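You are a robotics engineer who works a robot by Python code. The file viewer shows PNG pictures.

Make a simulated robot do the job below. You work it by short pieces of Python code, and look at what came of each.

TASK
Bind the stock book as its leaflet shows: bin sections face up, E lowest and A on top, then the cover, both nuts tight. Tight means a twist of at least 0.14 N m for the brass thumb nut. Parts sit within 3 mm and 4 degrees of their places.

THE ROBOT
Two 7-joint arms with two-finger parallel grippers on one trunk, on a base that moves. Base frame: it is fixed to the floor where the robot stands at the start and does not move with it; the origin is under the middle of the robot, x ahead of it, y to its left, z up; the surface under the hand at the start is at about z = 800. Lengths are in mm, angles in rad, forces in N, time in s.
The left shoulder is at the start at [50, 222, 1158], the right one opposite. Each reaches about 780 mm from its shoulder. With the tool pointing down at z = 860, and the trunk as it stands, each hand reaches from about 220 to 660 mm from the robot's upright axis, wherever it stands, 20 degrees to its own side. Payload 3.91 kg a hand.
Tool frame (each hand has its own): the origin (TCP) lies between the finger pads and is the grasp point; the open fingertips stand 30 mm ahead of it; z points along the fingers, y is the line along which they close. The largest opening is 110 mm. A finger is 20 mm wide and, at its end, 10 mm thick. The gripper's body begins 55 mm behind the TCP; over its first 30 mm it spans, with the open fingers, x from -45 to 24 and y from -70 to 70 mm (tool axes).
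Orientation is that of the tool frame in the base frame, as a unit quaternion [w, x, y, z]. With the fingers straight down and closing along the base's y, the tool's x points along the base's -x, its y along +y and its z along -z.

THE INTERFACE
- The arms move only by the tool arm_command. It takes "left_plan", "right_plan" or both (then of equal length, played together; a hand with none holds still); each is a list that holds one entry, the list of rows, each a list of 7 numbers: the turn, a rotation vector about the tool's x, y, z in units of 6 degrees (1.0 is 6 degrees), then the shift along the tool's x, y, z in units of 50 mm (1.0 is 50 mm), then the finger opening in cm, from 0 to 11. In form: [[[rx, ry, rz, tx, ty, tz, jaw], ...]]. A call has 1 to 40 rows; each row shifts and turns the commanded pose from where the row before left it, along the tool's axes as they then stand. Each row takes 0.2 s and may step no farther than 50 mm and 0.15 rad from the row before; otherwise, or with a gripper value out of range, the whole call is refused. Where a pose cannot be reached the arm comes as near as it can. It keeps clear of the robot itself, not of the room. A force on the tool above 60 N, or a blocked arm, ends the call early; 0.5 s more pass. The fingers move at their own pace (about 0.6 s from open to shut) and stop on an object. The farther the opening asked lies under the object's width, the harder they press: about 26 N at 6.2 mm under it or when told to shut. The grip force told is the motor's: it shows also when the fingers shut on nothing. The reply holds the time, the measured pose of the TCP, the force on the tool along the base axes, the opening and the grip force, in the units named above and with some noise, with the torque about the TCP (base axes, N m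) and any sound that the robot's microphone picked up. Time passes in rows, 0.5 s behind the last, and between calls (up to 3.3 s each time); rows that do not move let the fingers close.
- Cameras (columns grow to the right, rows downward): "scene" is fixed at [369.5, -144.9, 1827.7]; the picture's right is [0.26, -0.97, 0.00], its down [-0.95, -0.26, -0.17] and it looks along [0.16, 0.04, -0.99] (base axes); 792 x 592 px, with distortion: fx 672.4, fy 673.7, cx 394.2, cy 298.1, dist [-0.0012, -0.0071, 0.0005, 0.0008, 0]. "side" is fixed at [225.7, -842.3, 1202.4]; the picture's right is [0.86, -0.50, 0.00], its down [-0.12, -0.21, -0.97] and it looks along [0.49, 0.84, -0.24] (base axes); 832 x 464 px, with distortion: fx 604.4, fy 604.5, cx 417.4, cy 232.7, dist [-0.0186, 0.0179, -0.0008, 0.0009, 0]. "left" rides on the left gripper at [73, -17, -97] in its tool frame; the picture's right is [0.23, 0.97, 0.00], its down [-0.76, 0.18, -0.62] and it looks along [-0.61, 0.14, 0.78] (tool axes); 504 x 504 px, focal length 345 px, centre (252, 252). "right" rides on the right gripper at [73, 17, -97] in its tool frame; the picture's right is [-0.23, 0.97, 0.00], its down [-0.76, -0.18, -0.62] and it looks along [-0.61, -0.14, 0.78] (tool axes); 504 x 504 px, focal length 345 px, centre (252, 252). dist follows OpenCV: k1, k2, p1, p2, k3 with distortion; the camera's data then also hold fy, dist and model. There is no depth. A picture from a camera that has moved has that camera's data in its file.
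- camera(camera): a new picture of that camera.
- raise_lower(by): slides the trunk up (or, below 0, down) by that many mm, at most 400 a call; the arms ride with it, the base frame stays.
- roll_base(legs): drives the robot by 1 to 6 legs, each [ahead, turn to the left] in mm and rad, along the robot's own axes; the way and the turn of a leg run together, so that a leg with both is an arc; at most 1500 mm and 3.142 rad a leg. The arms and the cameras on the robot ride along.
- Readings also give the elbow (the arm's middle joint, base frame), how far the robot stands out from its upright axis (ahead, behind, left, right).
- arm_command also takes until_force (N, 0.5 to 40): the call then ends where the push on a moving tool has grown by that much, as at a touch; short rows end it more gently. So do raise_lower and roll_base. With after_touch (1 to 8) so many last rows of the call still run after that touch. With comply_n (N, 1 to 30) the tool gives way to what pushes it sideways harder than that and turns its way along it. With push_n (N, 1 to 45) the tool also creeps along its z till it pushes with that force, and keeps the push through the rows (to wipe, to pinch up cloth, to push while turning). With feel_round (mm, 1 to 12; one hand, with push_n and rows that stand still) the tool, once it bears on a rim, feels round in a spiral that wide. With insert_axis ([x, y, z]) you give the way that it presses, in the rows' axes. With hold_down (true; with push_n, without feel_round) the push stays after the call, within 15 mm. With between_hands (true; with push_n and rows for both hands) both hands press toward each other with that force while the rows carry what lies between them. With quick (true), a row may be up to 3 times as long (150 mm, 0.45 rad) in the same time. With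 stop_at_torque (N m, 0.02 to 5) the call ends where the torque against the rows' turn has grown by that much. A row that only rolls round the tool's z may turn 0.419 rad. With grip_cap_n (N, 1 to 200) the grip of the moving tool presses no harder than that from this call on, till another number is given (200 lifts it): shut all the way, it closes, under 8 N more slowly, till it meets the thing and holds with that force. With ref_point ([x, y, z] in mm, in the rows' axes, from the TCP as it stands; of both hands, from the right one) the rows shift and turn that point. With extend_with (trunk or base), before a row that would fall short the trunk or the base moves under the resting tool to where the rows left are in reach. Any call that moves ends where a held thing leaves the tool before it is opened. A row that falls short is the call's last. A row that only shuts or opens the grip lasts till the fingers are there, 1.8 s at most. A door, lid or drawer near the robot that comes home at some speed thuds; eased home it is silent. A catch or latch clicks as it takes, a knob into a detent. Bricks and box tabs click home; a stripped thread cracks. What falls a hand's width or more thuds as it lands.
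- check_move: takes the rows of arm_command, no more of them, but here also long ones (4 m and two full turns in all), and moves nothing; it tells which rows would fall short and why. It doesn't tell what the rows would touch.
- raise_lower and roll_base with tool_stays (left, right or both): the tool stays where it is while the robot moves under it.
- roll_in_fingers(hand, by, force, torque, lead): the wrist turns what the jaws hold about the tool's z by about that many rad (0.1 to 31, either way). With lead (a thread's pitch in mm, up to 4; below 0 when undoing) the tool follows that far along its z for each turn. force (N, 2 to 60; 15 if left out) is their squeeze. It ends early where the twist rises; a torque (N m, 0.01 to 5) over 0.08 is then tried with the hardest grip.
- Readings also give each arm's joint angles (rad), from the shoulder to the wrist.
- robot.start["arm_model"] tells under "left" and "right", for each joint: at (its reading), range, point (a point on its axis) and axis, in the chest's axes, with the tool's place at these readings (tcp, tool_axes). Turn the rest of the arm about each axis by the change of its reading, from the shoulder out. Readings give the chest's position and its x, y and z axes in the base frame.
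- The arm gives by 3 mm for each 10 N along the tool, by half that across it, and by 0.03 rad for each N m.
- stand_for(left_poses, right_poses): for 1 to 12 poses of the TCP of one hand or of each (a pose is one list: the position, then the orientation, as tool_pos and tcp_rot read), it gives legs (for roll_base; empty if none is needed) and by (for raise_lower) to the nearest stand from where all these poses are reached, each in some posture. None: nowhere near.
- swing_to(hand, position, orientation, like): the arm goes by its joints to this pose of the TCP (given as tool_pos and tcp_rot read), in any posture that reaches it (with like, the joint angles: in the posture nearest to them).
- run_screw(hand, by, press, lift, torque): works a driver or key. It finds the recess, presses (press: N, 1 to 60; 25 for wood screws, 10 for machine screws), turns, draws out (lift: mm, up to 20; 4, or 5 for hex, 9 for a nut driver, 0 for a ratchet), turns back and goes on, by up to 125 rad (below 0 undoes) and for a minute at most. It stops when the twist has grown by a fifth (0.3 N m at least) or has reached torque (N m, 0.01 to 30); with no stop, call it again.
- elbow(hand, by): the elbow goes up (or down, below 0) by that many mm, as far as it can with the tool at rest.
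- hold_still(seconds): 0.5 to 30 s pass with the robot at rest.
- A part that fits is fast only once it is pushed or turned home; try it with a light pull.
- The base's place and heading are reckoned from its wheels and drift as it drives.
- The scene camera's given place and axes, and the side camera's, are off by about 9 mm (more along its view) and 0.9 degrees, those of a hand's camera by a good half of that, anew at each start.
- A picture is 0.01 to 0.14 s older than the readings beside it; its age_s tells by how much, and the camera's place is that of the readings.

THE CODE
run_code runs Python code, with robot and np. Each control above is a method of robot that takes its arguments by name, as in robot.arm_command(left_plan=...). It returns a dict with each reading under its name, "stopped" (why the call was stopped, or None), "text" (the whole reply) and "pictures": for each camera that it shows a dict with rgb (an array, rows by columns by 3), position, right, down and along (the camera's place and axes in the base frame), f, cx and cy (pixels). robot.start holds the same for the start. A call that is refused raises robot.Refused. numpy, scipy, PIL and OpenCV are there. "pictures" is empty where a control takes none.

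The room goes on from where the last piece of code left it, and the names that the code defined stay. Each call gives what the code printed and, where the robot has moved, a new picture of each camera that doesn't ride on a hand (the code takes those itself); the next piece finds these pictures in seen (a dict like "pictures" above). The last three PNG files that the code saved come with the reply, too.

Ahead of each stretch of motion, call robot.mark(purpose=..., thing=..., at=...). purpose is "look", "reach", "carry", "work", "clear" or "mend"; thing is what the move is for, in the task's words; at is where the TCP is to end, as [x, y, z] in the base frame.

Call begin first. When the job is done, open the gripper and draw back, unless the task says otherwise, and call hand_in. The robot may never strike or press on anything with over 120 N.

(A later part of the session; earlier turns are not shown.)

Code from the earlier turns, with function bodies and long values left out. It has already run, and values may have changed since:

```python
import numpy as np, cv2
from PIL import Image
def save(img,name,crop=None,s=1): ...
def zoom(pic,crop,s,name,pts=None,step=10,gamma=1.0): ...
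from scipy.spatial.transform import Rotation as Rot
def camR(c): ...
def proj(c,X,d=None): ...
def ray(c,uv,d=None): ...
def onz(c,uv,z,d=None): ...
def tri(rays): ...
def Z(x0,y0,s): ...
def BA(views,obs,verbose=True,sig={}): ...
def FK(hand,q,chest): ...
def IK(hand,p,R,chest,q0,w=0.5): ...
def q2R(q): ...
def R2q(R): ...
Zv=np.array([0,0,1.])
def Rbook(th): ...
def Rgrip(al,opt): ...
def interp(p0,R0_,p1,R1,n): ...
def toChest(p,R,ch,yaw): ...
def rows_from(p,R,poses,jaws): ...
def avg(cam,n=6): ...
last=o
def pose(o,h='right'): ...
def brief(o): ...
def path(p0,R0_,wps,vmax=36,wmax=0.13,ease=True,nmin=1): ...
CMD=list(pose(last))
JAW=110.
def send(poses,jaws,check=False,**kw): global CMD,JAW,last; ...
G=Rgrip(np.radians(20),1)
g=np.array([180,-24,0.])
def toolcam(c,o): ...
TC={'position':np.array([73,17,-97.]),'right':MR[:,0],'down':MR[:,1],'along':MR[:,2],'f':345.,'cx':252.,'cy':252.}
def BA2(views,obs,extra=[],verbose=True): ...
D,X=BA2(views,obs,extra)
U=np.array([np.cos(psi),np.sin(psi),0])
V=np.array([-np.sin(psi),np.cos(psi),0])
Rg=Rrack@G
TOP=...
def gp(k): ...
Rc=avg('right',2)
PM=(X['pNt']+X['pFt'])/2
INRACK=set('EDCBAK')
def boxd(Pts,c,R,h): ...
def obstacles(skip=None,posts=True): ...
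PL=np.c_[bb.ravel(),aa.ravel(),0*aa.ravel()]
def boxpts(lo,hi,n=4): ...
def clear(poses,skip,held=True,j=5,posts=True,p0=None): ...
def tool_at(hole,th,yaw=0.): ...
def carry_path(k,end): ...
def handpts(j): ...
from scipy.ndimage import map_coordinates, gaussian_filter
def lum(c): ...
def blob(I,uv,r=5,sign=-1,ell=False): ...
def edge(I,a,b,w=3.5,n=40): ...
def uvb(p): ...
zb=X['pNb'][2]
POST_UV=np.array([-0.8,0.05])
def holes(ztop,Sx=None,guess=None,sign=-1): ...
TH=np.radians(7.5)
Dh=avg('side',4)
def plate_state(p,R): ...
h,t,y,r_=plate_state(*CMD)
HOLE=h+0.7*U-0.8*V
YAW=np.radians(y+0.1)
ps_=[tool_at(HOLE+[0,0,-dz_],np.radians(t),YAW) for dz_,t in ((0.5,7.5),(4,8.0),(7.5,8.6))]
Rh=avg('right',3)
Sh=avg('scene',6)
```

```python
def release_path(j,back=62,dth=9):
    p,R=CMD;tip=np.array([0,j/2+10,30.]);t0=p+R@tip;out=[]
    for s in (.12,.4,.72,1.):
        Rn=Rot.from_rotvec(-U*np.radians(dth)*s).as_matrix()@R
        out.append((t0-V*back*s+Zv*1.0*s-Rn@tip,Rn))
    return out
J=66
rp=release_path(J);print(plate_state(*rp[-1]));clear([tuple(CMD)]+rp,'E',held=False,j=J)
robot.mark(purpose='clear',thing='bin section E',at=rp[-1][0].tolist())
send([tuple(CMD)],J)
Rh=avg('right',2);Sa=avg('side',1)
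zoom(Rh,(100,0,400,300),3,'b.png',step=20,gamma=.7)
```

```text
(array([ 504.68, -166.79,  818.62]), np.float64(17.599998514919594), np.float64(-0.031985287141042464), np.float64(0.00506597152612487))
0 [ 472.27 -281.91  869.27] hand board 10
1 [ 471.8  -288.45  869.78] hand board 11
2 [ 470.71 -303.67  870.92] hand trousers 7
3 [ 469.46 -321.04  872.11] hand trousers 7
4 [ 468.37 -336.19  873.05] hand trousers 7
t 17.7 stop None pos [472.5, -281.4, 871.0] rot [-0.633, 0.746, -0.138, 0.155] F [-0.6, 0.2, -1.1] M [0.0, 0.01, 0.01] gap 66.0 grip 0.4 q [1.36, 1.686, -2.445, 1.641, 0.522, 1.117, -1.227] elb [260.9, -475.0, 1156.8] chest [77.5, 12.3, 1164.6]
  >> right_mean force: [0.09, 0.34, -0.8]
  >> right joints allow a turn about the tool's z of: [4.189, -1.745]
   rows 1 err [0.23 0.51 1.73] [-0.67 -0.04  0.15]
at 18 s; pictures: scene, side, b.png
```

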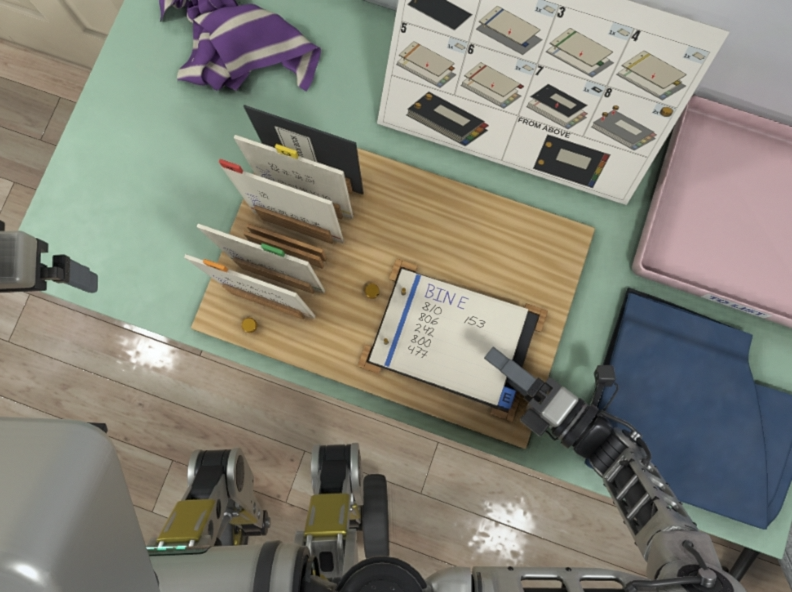

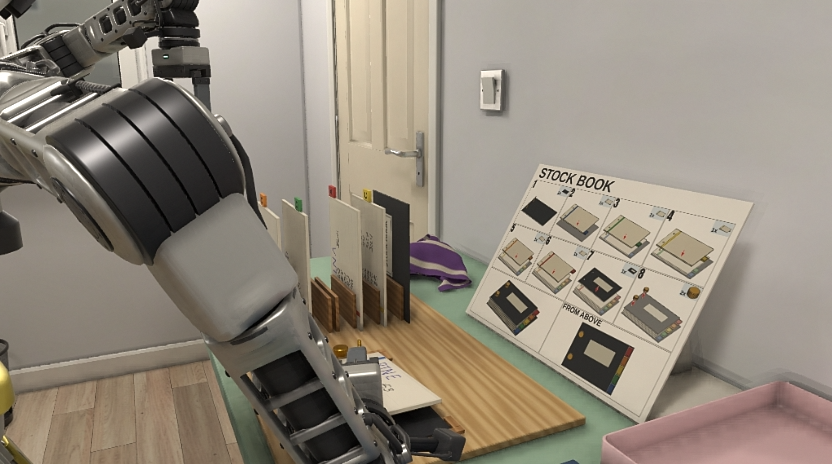

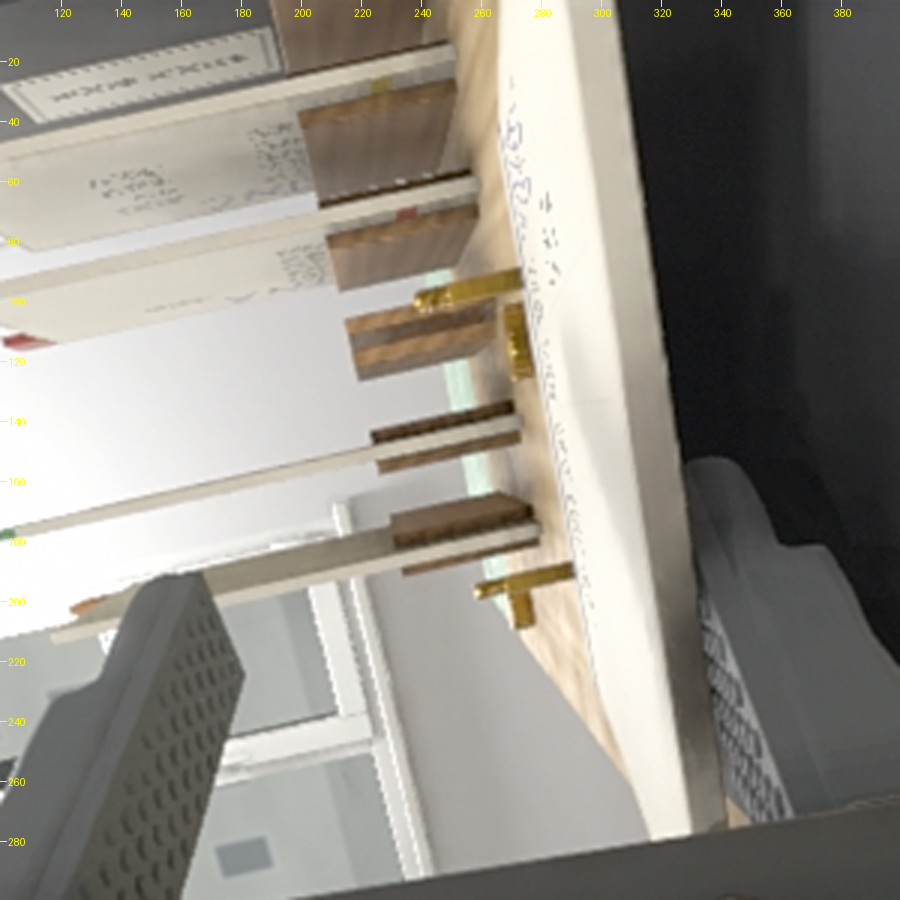

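```python
send(rp,J)
Rh=avg('right',2);Sh=avg('scene',6)
zoom(Rh,(100,0,400,300),3,'b.png',step=20,gamma=.7)
zoom(Sh,(350,245,560,430),5,'a.png',step=10)
```

```text
t 19.0 stop None pos [468.6, -336.6, 873.3] rot [-0.575, 0.792, -0.127, 0.162] F [-1.7, -0.7, -0.3] M [-0.07, -0.03, 0.01] gap 65.9 grip 0.0 q [1.183, 1.806, -2.187, 1.587, 0.328, 1.1, -1.089] elb [231.8, -478.6, 1168.5] chest [77.4, 13.0, 1158.6]
  >> right joints allow a turn about the tool's z of: [4.189, -2.793]
   rows 4 err [ 0.23 -0.41  0.25] [-0.3  -0.31  0.31]
at 19 s; pictures: scene, side, b.png, a.png
```

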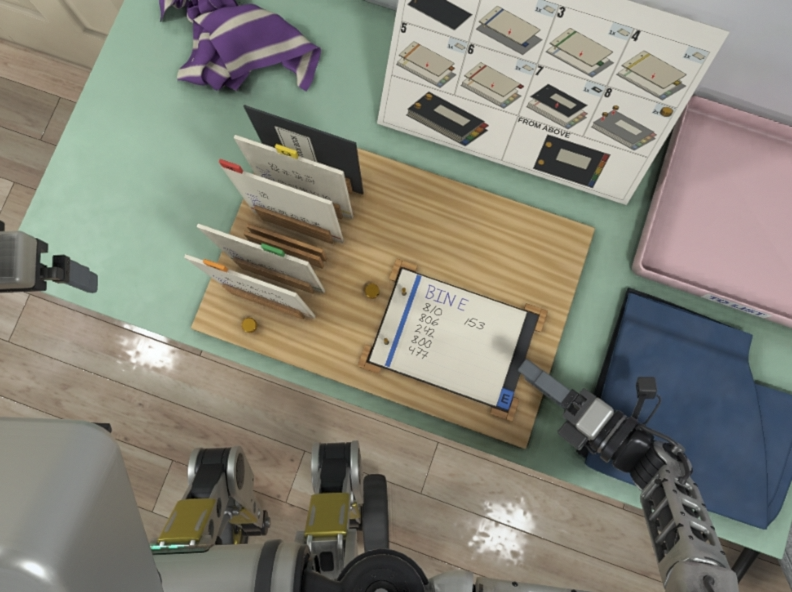

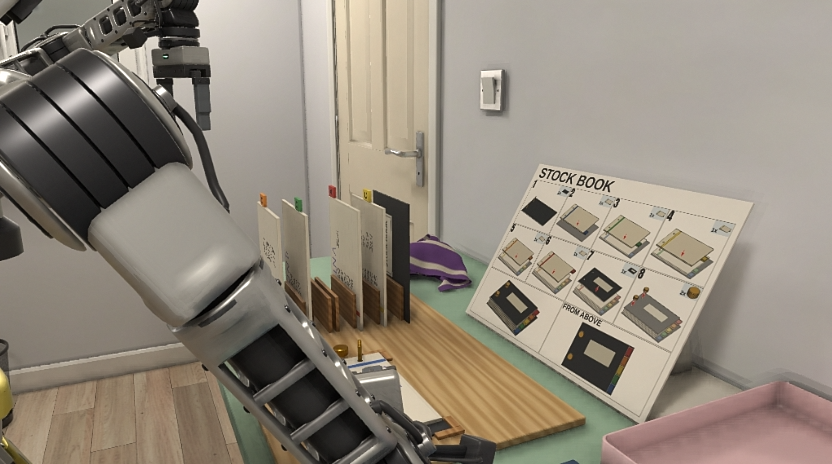

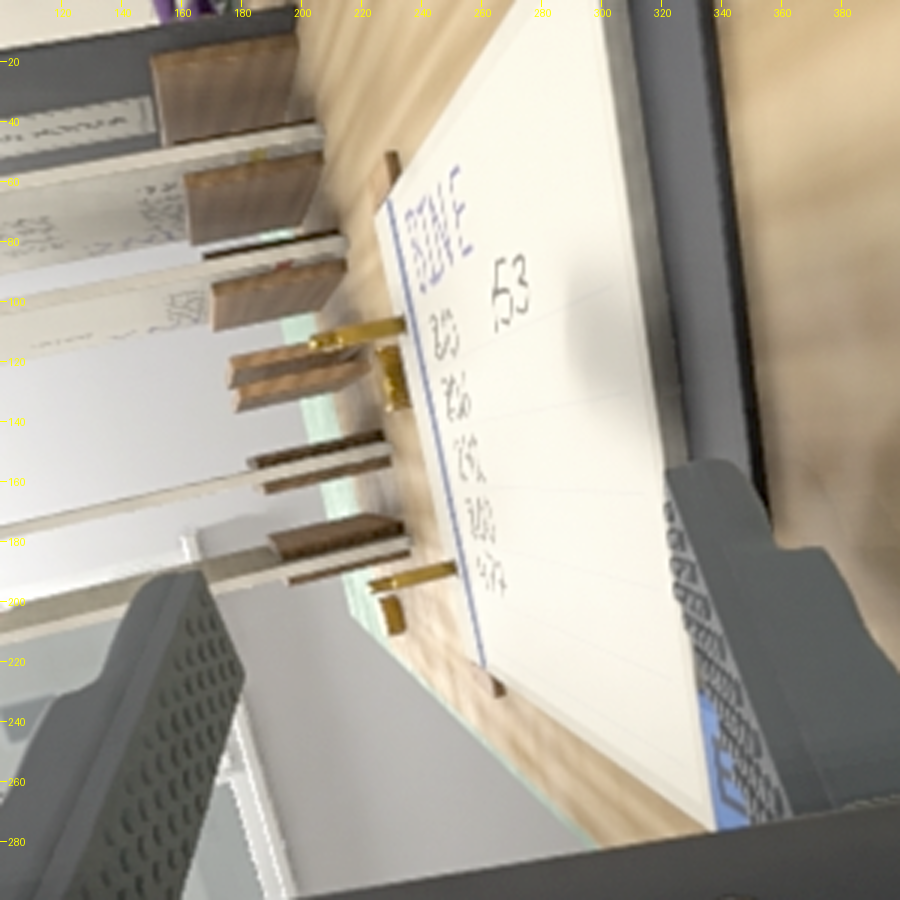

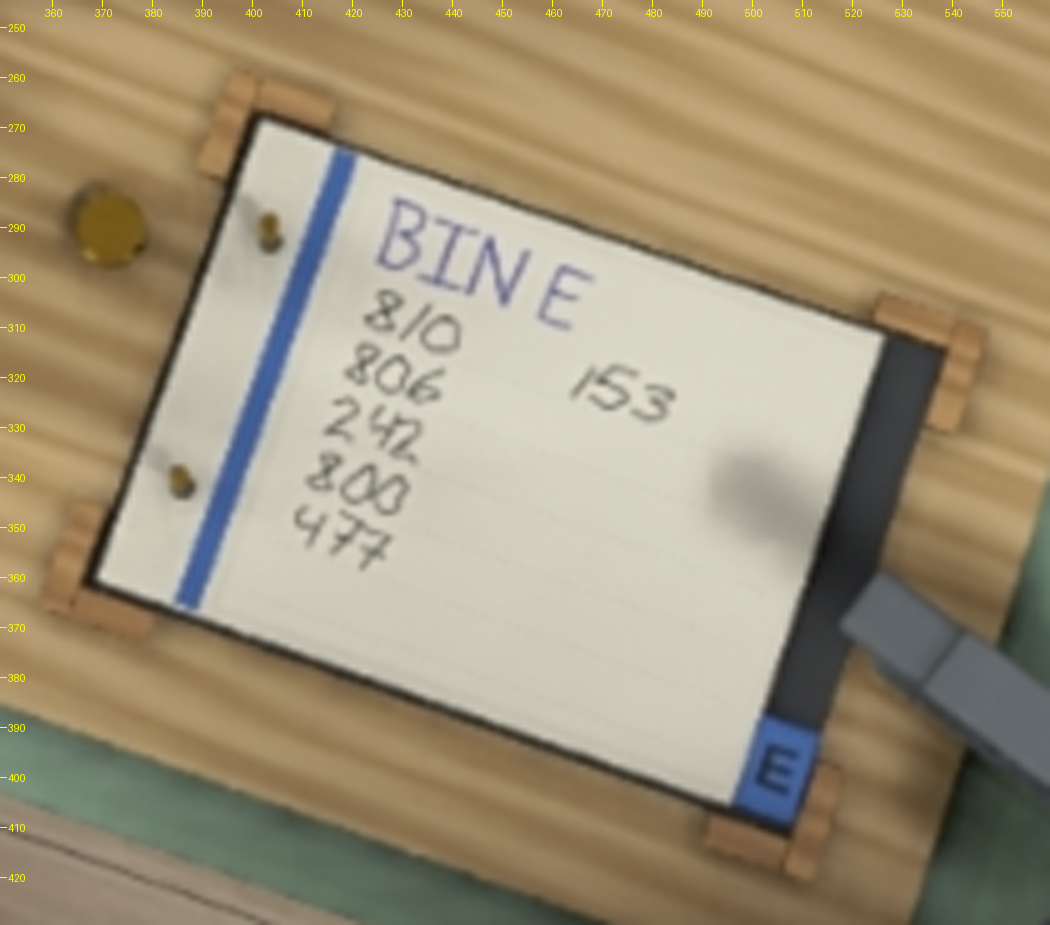

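```python
def edges(Sx,z,hw=75,b1=185,b0=-15):
    I=lum(Sx);pp=lambda a,b:proj(Sx,np.r_[(PM+(a+POST_UV[0])*U-b*V)[:2],z],D['scene'])[0]
    for nm,A,B in [('far',(hw,40),(hw,165)),('near',(-hw,40),(-hw,165)),('spine',(-50,b0),(50,b0))]:
        e=edge(I,pp(*A),pp(*B),w=2.2);w=np.array([uvb(onz(Sx,q,z,D['scene']))-POST_UV for q in e]);print('  ',nm,w[:20].mean(0),w[20:].mean(0))
edges(Sh,zb+5)
def reach_path(k):
    p0,R0_=CMD;pg=gp(k);rv=Rot.from_matrix(Rg@R0_.T).as_rotvec();Rt=lambda t:Rot.from_rotvec(rv*t).as_matrix()@R0_
    pre=pg-72*Rg[:,2]+[0,0,2]
    def mid(t,s,z):
        q=p0+(pre-p0)*s;q[2]=z;return (q,Rt(t))
    return path(p0,R0_,[mid(.13,.05,925),mid(.55,.42,1045),mid(.9,.82,1088),(pre,Rg),(pg-30*Rg[:,2],Rg),(pg,Rg)],vmax=38,wmax=.135)
rp=reach_path('D');clear(rp,'D',held=False,j=30)
```

```text
far [ 74.49 -70.65] [  74.47 -134.75]
   near [-74.64 -70.66] [ -74.68 -134.76]
   spine [-25.89  13.93] [25.38 13.92]
0 [ 468.9  -332.41  887.61] hand trousers 23
1 [ 470.28 -322.48  915.19] hand trousers 53
2 [ 472.14 -309.09  939.14] hand trousers 82
3 [ 474.63 -291.21  962.26] hand trousers 113
4 [ 477.62 -269.72  984.38] hand board 136
5 [ 480.96 -245.67 1004.85] hand board 156
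6 [ 484.51 -220.14 1023.04] hand board 174
7 [ 488.12 -194.17 1038.32] hand plateB 164
8 [ 491.67 -168.66 1050.48] hand plateB 140
9 [ 495.25 -142.86 1061.88] hand plateB 117
10 [ 498.99 -115.95 1072.32] hand plateB 95
11 [ 503.    -87.13 1080.99] hand plateB 74
12 [ 507.43  -55.26 1086.74] hand plateB 53
13 [ 512.5   -19.23 1087.42] hand plateB 35
14 [ 517.77   17.08 1081.69] hand plateB 24
15 [ 520.45   41.94 1058.53] hand plateB 14
16 [ 521.18   52.4  1022.91] hand plateB 9
17 [ 521.63   58.79 1005.47] hand plateB 9
at 19 s; pictures: none, as the robot has not moved
```

```python
def centring(Rc,k):
    I=lum(Rc);p,R=pose(last);zt=TOP[k][2]+1.5;out=[]
    for row in (30,70,110):
        pr=I[row,150:270];i=np.argmax(gaussian_filter(pr,4));th=(pr[i]+min(np.median(pr[max(i-22,0):i-12]) if i>14 else 0,255))/2
        gr=np.gradient(gaussian_filter(pr,1));a=max(i-16,0)+np.argmax(gr[max(i-16,0):i+1]);b=i+np.argmin(gr[i:i+17])
        o_,v_=ray(TC,(150+(a+b)/2,row),D['right']);n_=R.T@Zv;t=(zt-p[2]-o_@n_)/(v_@n_);out.append(o_+t*v_)
    print('  edge in tool frame',np.array(out).round(1).tolist())
def go_grip(k):
    robot.mark(purpose='reach',thing='cover' if k=='K' else 'bin section '+k,at=gp(k).tolist())
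    rp=reach_path(k);send(rp,[JAW]*2+list(np.linspace(JAW,30,6))+[30]*(len(rp)-8),check=True)
    Rc_=avg('right',2);zoom(Rc_,(100,0,400,330),2,'a.png',step=20);return Rc_
centring(Rc,'E')
Rc=go_grip('D');centring(Rc,'D')
```

```text
edge in tool frame [[123.8, 144.2, -915.3], [192.2, 144.6, -890.0], [265.1, 144.9, -863.0]]
t 22.9 stop None pos [519.3, 60.8, 1003.6] rot [-0.114, 0.72, 0.673, 0.126] F [-0.7, -0.8, 1.2] M [0.02, -0.01, 0.0] gap 29.8 grip 0.0 q [1.285, 0.674, -1.134, 1.918, -1.7, 1.539, -0.016] elb [469.6, -272.4, 1100.2] chest [78.3, 12.1, 1158.2]
  >> right joints allow a turn about the tool's z of: [2.967, -2.967]
   rows 18 err [-2.33  2.01 -1.87] [-0.46 -0.28  0.18]
  edge in tool frame [[62.2, 4.6, 13.3], [52.3, 4.7, 9.7], [41.7, 4.4, 6.0]]
at 23 s; pictures: scene, side, a.png
```

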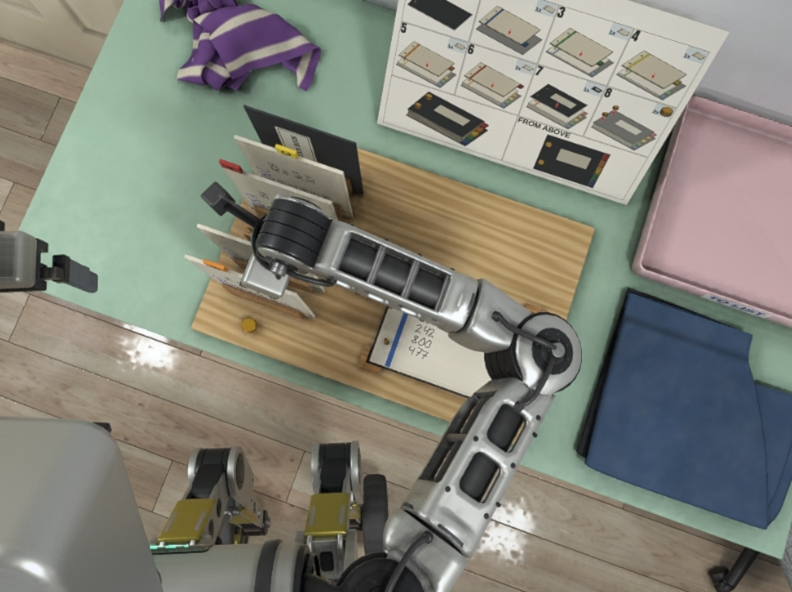

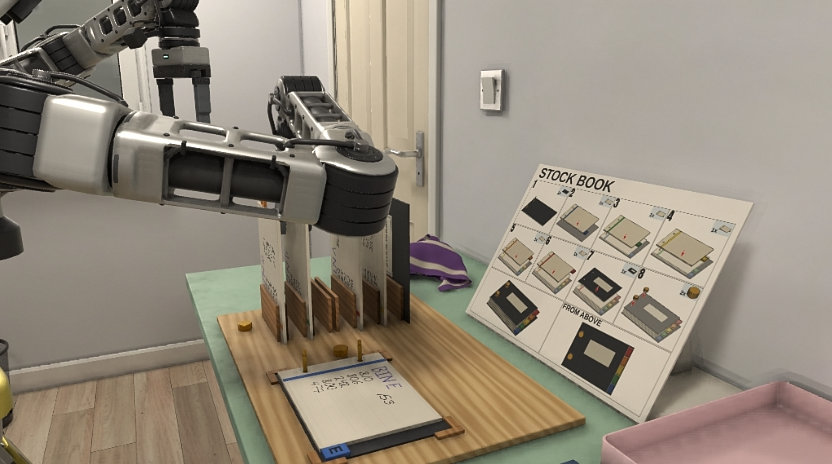

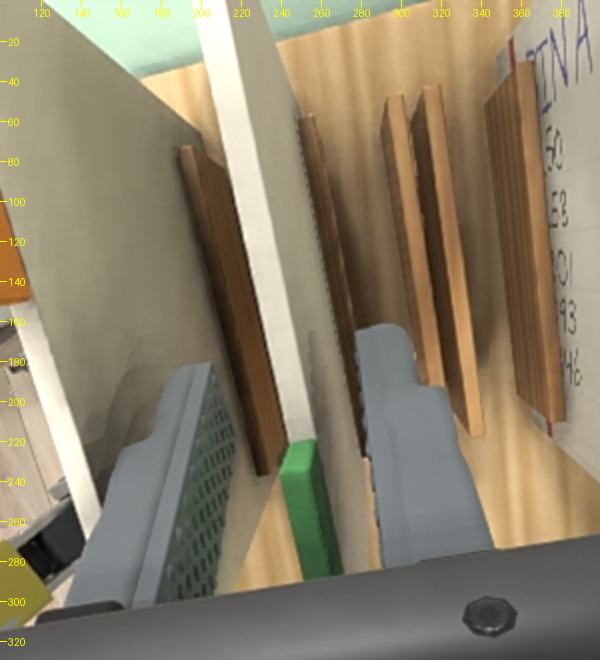

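```python
CMD=[pose(last)[0],Rot.from_rotvec(np.radians([-.36,-.28,.22])).as_matrix()@CMD[1]]
tgt=gp('D');tgt=tgt+U*((CMD[0]-tgt)@U+3.6)
send([(tgt,Rg),(tgt,Rg)],[30,0])
Rc=avg('right',2);centring(Rc,'D')
```

```text
t 23.6 stop None pos [523.1, 58.5, 1004.0] rot [-0.117, 0.721, 0.672, 0.123] F [0.2, -0.2, 0.2] M [0.01, -0.03, -0.01] gap 4.8 grip 25.5 q [1.286, 0.677, -1.129, 1.902, -1.688, 1.545, -0.033] elb [470.1, -277.9, 1097.5] chest [78.2, 12.1, 1158.2]
  >> right joints allow a turn about the tool's z of: [2.967, -2.967]
   rows 2 err [ 0.34 -0.2  -1.47] [-0.44  0.23  0.11]
  edge in tool frame [[63.1, 0.3, 14.0], [53.1, 0.4, 10.4], [42.4, 0.3, 6.6]]
at 24 s; pictures: scene, side
```

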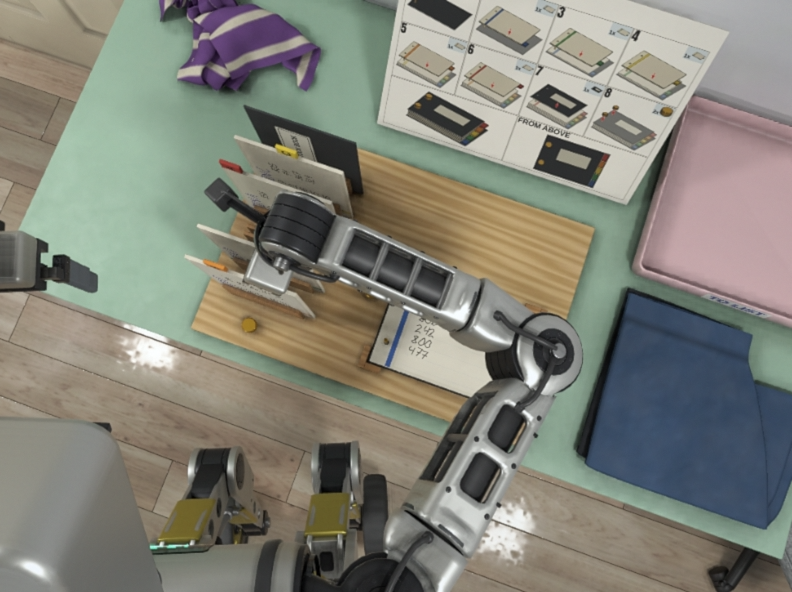

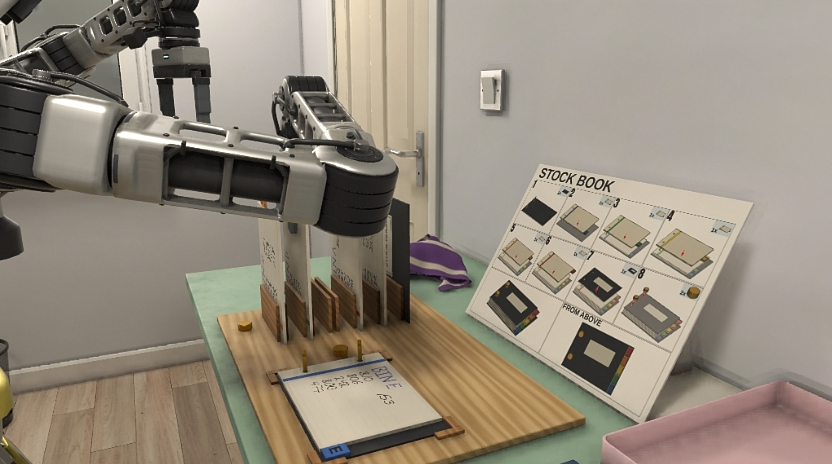

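```python
HT=np.array([508.7,-105.3,859.3])
def carry(k,dz=0):
    global HOLE,YAW,TH
    p,R=pose(last);d=p-gp(k);db=d[2]-0.1;da=d@V+1.2   # grip offset against section E's
    HOLE=HT+da*U-db*V+[0,0,dz];YAW=0.;TH=np.radians(7.5);print('grip offset',da,db)
    end=tool_at(HOLE,TH,YAW);cp=carry_path(k,end)
    cp=cp[:-1]+[(end[0]+(cp[-2][0]-end[0])*.25,Rot.from_rotvec(Rot.from_matrix(cp[-2][1]@end[1].T).as_rotvec()*.25).as_matrix()@end[1]),end]
    B=obstacles(k);mn=min(min(boxd(p_+(PL-g)@(R_@G.T).T,*b).min()-2.5 for b in B.values()) for p_,R_ in cp[1:-3]);print('least clearance',mn);assert mn>12
    robot.mark(purpose='carry',thing='cover' if k=='K' else 'bin section '+k,at=end[0].tolist())
    send(cp,0,check=True);INRACK.discard(k)
    print('meas',plate_state(*pose(last)))
def gap_px(Rx):
    """gap between far post tip and the section's far edge in the hand camera, in mm"""
    return None
def look(th=5,sign=-1):
    global Sh,Rh,Dh
    Rh=avg('right',3);Dh=avg('side',4)
    zt=plate_state(*pose(last))[0][2]+th/2-1.3;print('ztop',zt)
    m,yw,Sh=holes(zt,sign=sign)
    a=zoom(Rh,(220,30,340,220),5,None,step=20,gamma=.7);b=zoom(Sh,(350,250,440,368),8,None,step=5);c=zoom(Dh,(335,318,395,353),12,None,step=5,pts=proj(Dh,X['pFt']+np.array([[0,0,0],[0,0,10]]),D['side']))
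    I=Image.new('RGB',(600+720+720,950));I.paste(a,(0,0));I.paste(b,(600,0));I.paste(c,(1320,0));I.save('a.png')
    return m,yw
carry('D');m,yw=look()
```

```text
grip offset 1.0201929177278604 -1.5657680387413166
least clearance 28.13889182648976
t 28.8 stop None pos [474.6, -281.7, 882.0] rot [-0.642, 0.737, -0.141, 0.154] F [-0.6, 0.0, -1.4] M [-0.07, 0.0, 0.03] gap 4.8 grip 25.7 q [1.068, 1.705, -2.143, 1.677, 0.543, 1.133, -1.206] elb [259.1, -471.6, 1161.0] chest [78.1, 12.2, 1156.0]
  >> right joints allow a turn about the tool's z of: [4.189, -1.92]
   rows 23 err [ 1.47 -1.6  -0.79] [-0.28  0.04 -0.05]
meas (array([ 511.44, -105.56,  857.63]), np.float64(7.779556440225808), np.float64(-0.0510108802914843), np.float64(-0.018007066779325342))
ztop 858.8272868472736
  hole [ 384.87  336.56    2.37    0.82  200.73 -114.45] [-37.39   1.08]
  hole [ 403.46  285.76    2.34    0.95  205.3  -108.47] [42.05  0.49]
  off [3.13 0.74] yaw deg -0.5068648760847678 spacing 79.43851454768502
at 29 s; pictures: scene, side
```

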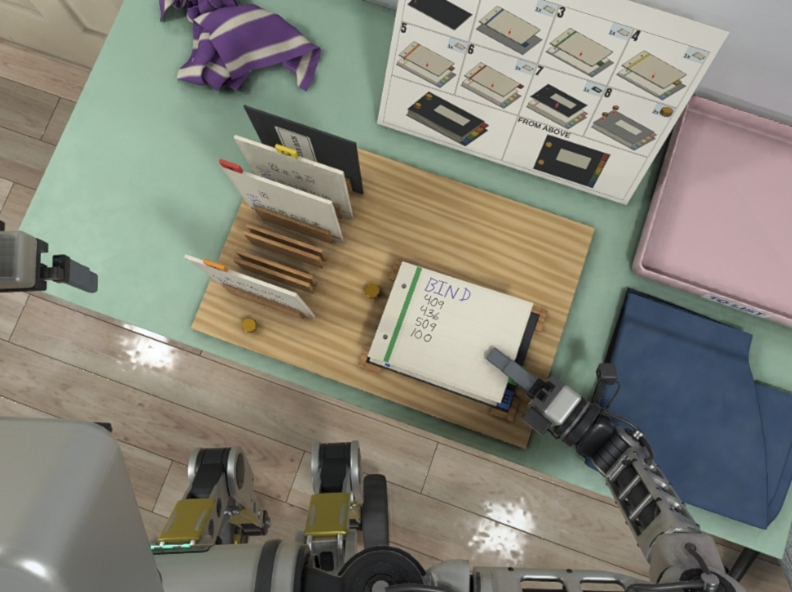

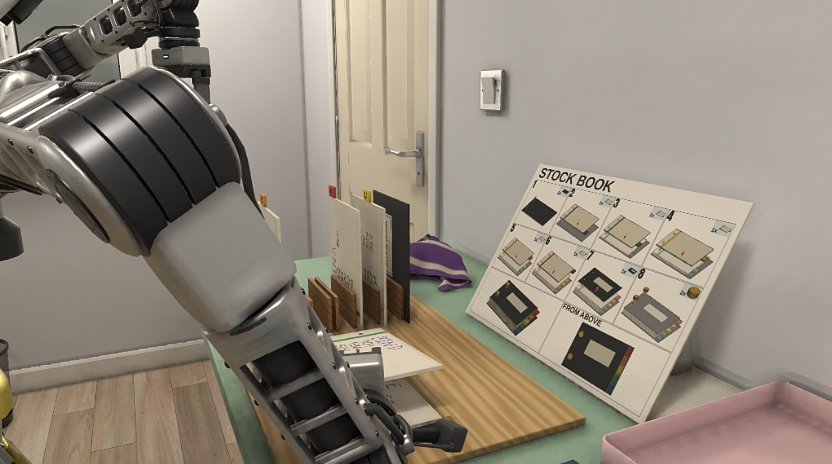

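View /workdir/runs/start0/a.png

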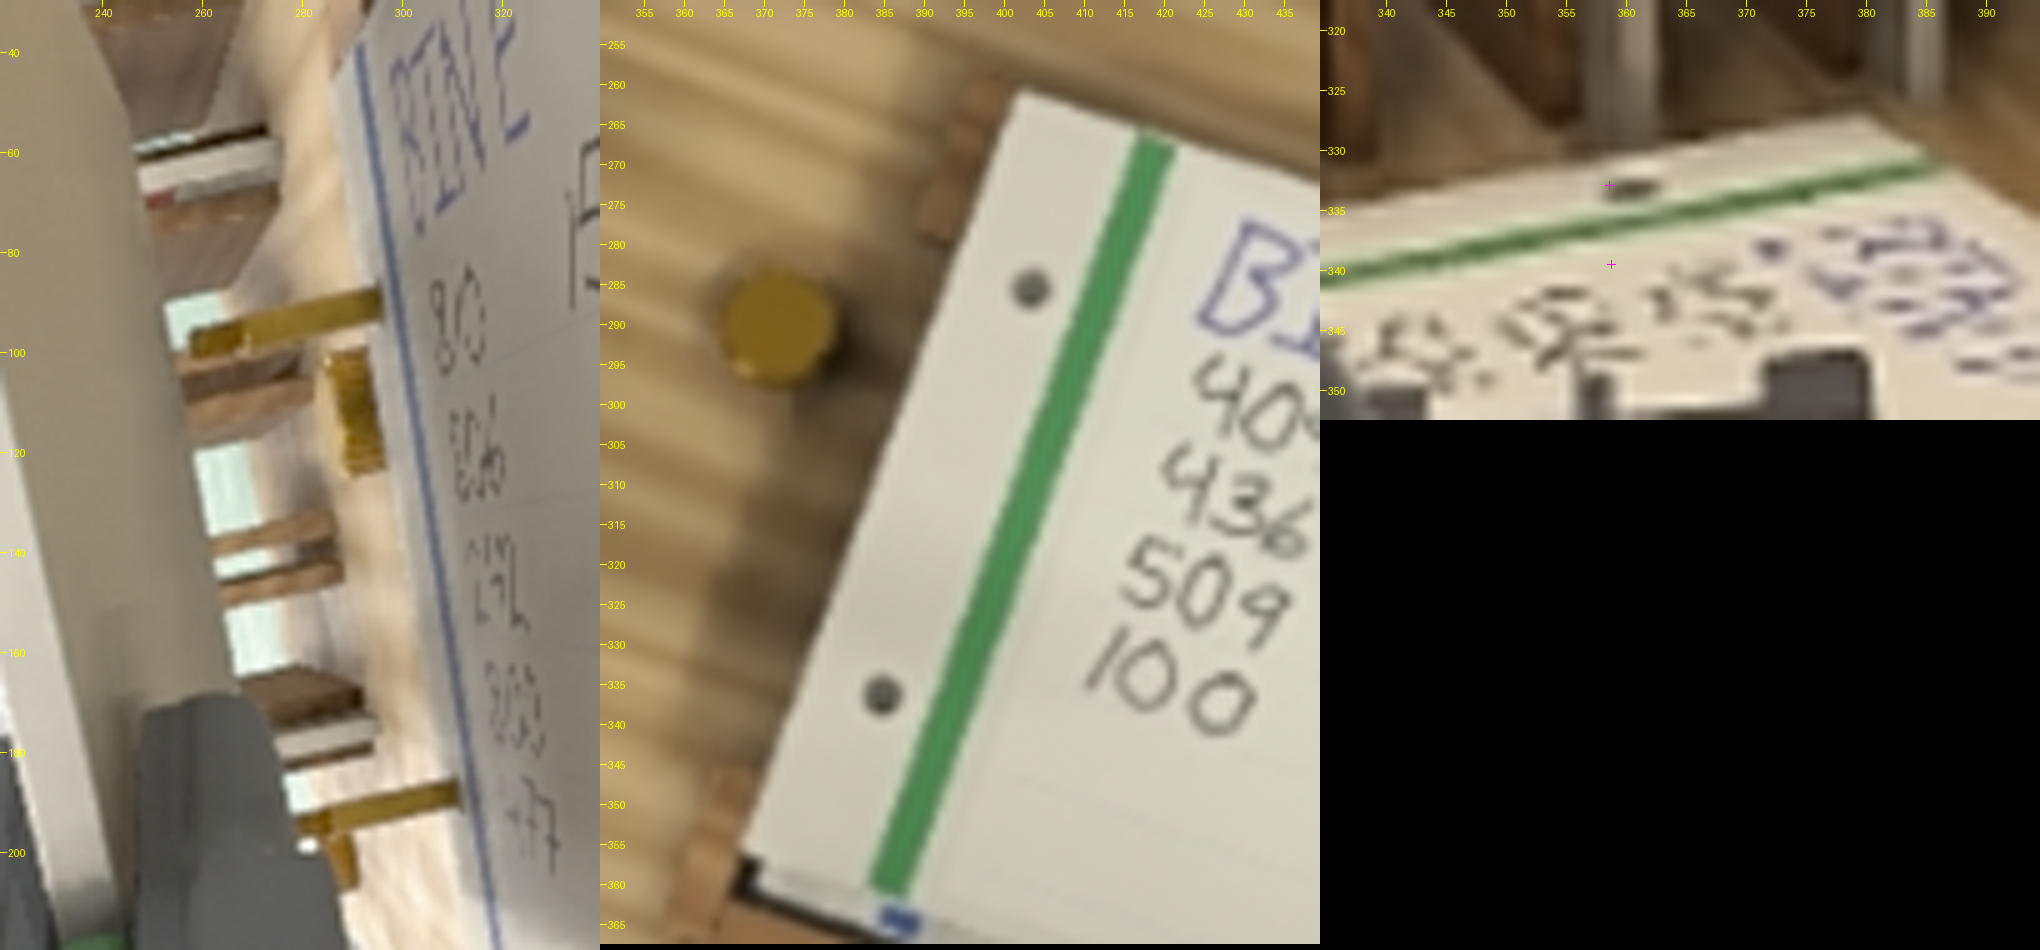

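```python
def stripe(Sx,z0,th,b=16):
    I=Sx['rgbf'].min(2);out=[]
    for a in np.linspace(-62,62,25):
        bs=np.linspace(b-8,b+8,65);W=np.array([np.r_[(PM+(a+POST_UV[0])*U-x*V)[:2],z0+x*np.tan(th)] for x in bs]);uv=proj(Sx,W,D['scene'])
        pr=map_coordinates(I,[uv[:,1],uv[:,0]],order=1);w=np.maximum(pr.max()-pr-.35*np.ptp(pr),0);out.append((a,-(w@bs)/w.sum()))
    out=np.array(out);k=np.polyfit(out[:,0],out[:,1],1);print('  stripe v',k[1].round(2),'yaw deg',np.degrees(k[0]).round(2));return k
stripe(Sh,858.8,TH)
HOLE=HOLE-3.0*U-0.5*V+[0,0,-1.5];YAW+=np.radians(.35)
send(path(*CMD,[tool_at(HOLE,TH,YAW)],nmin=2),0);print('meas',plate_state(*pose(last)))
m,yw=look();stripe(Sh,857.5,TH)
```

```text
stripe v -11.78 yaw deg -0.3
t 29.6 stop None pos [471.4, -281.5, 880.4] rot [-0.642, 0.738, -0.141, 0.153] F [0.3, 0.9, -1.3] M [-0.07, 0.05, -0.02] gap 4.8 grip 25.7 q [1.065, 1.705, -2.149, 1.681, 0.546, 1.134, -1.216] elb [259.5, -473.4, 1160.1] chest [78.1, 12.2, 1156.0]
  >> right joints allow a turn about the tool's z of: [4.189, -1.92]
   rows 2 err [ 0.22 -0.9  -0.89] [-0.34  0.14 -0.31]
meas (array([ 507.92, -105.33,  855.79]), np.float64(7.844146092595015), np.float64(0.03868258035580361), np.float64(-0.1157827686986281))
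ztop 856.9852994198577
  hole [ 384.07  338.      2.22    0.93  202.26 -142.32] [-39.56   1.58]
  hole [ 402.62  287.1     2.17    0.99  207.4  -147.81] [40.08  1.1 ]
  off [1.06 1.29] yaw deg -0.42395573249636076 spacing 79.64382480392072
  stripe v -11.31 yaw deg -0.26
at 30 s; pictures: scene, side
```

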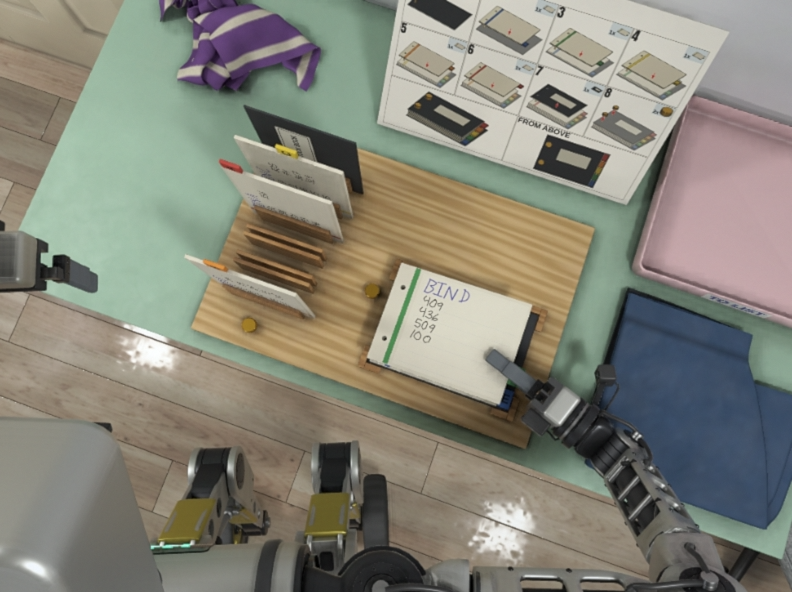

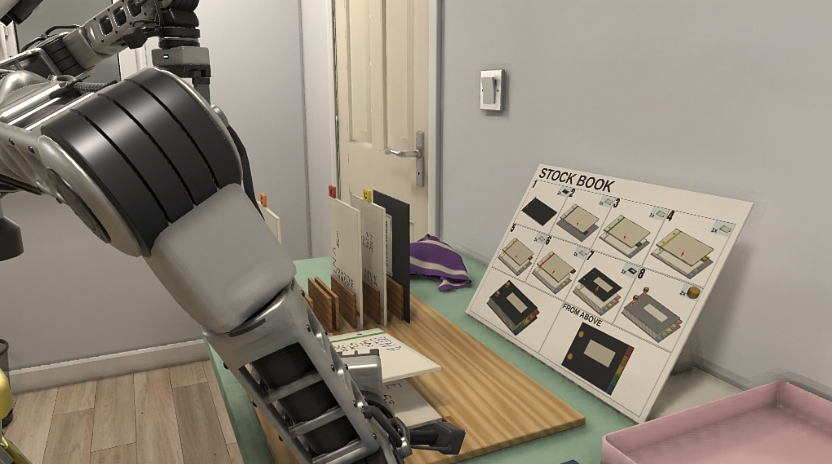

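```python
def show():
    a=zoom(Rh,(220,30,340,220),4,None,step=20,gamma=.7);b=zoom(Sh,(355,260,430,360),7,None,step=5);c=zoom(Dh,(338,322,383,362),10,None,step=5)
    I=Image.new('RGB',(480+525+450,760));I.paste(a,(0,0));I.paste(b,(480,0));I.paste(c,(1005,0));I.save('a.png')
def look(th=5,sign=-1,meas=True):
    global Sh,Rh,Dh
    Rh=avg('right',3);Dh=avg('side',4);Sh=avg('scene',6);show()
    if meas:
        zt=plate_state(*pose(last))[0][2]+th/2-1.3;print('ztop',zt)
        m,yw,_=holes(zt,Sh,sign=sign);return m,yw
def insert(du,dv,dyaw,zend=842.0,thend=8.6,F=4):
    global HOLE,YAW,TH
    zm=plate_state(*pose(last))[0][2];tot=zm-zend
    HOLE=HOLE+du*U+dv*V;YAW+=np.radians(dyaw);t0=np.degrees(TH)
    ps_=[tool_at(HOLE+[0,0,-tot*s],np.radians(t0+(thend-t0)*w),YAW) for s,w in ((.04,0),(.33,0),(.66,.45),(1,1))]
    send(ps_,0,until_force=F);print('meas',plate_state(*pose(last)))
    if not last['stopped']: HOLE=HOLE+[0,0,-tot];TH=np.radians(thend)
insert(-0.6,-1.2,0.2);look(meas=False)
```

```text
t 30.9 stop None pos [471.7, -282.4, 869.4] rot [-0.637, 0.743, -0.136, 0.151] F [0.2, 0.1, -1.3] M [-0.1, 0.04, 0.01] gap 4.8 grip 25.8 q [1.054, 1.674, -2.162, 1.648, 0.557, 1.143, -1.239] elb [268.2, -473.6, 1153.3] chest [78.1, 12.2, 1156.0]
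  >> right joints allow a turn about the tool's z of: [4.189, -1.745]
   rows 4 err [ 0.56 -1.   -1.53] [-0.08  0.04  0.05]
meas (array([ 506.5 , -106.26,  842.2 ]), np.float64(8.686695247170874), np.float64(0.6009546041740556), np.float64(-0.029782560393502334))
at 31 s; pictures: scene, side, a.png
```

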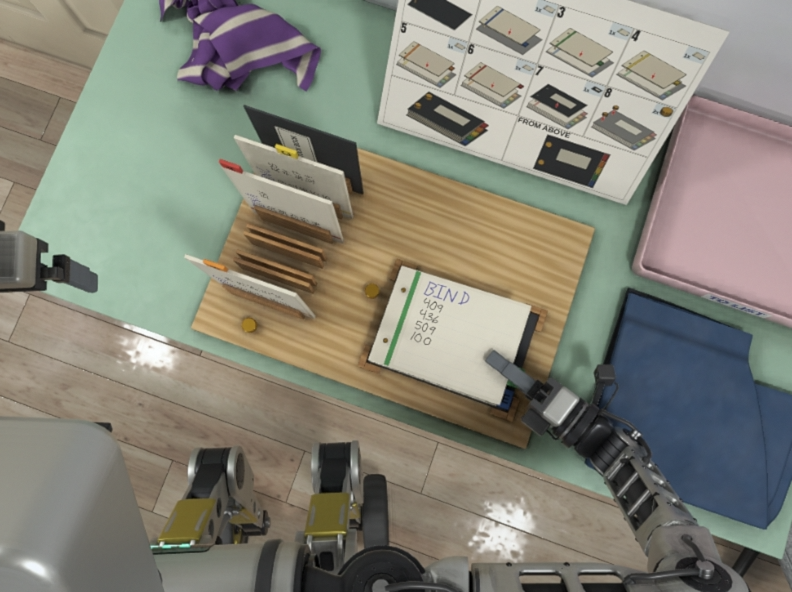

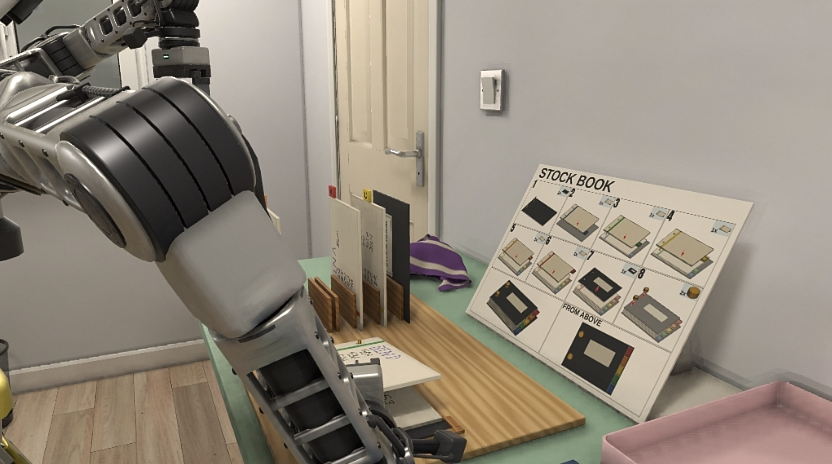

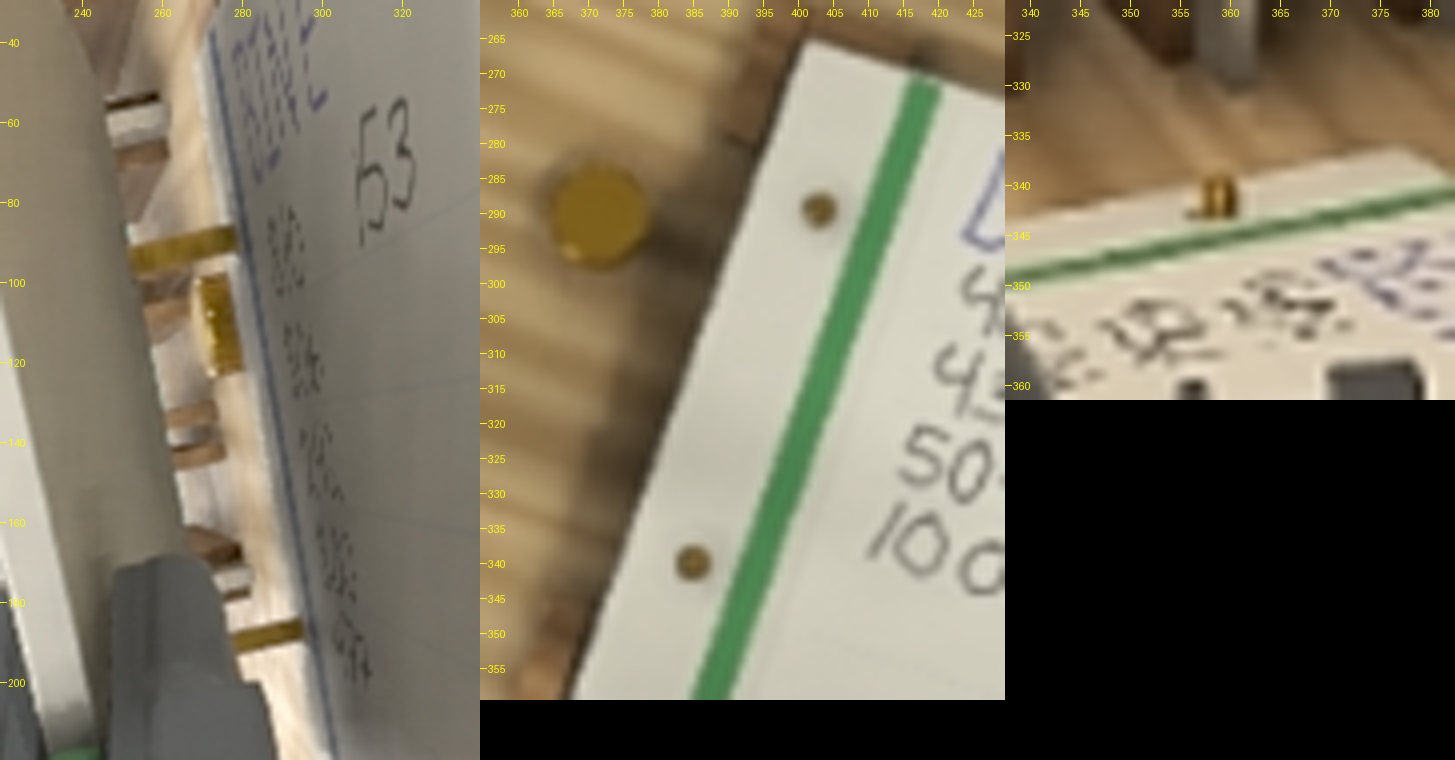

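```python
def release(k,J,back,n):
    global Sh,Rh
    rp=release_path(J,back);robot.mark(purpose='clear',thing='cover' if k=='K' else 'bin section '+k,at=rp[-1][0].tolist())
    send([tuple(CMD)]+rp,J)
    Rh=avg('right',2);Sh=avg('scene',6)
    a=zoom(Rh,(150,0,380,300),3,None,step=20,gamma=.8);b=zoom(Sh,(350,245,560,430),4,None,step=10)
    I=Image.new('RGB',(690+840,900));I.paste(a,(0,0));I.paste(b,(690,0));I.save('a.png')
    if k!='K': edges(Sh,zb+5*n)
release('D',56,72,2)
```

```text
t 32.8 stop None pos [466.5, -349.0, 874.8] rot [-0.576, 0.792, -0.127, 0.158] F [-0.3, -0.6, 0.6] M [0.0, 0.02, 0.0] gap 56.2 grip 0.0 q [1.016, 1.784, -2.073, 1.543, 0.379, 1.164, -1.114] elb [241.5, -475.4, 1170.6] chest [78.0, 12.2, 1156.0]
  >> right joints allow a turn about the tool's z of: [4.189, -2.793]
   rows 5 err [ 0.02 -2.58 -0.1 ] [-0.16 -0.06  0.02]
   far [ 73.88 -70.65] [  73.87 -134.74]
   near [-75.22 -70.65] [ -75.22 -134.75]
   spine [-25.89  13.93] [25.38 13.95]
at 33 s; pictures: scene, side, a.png
```

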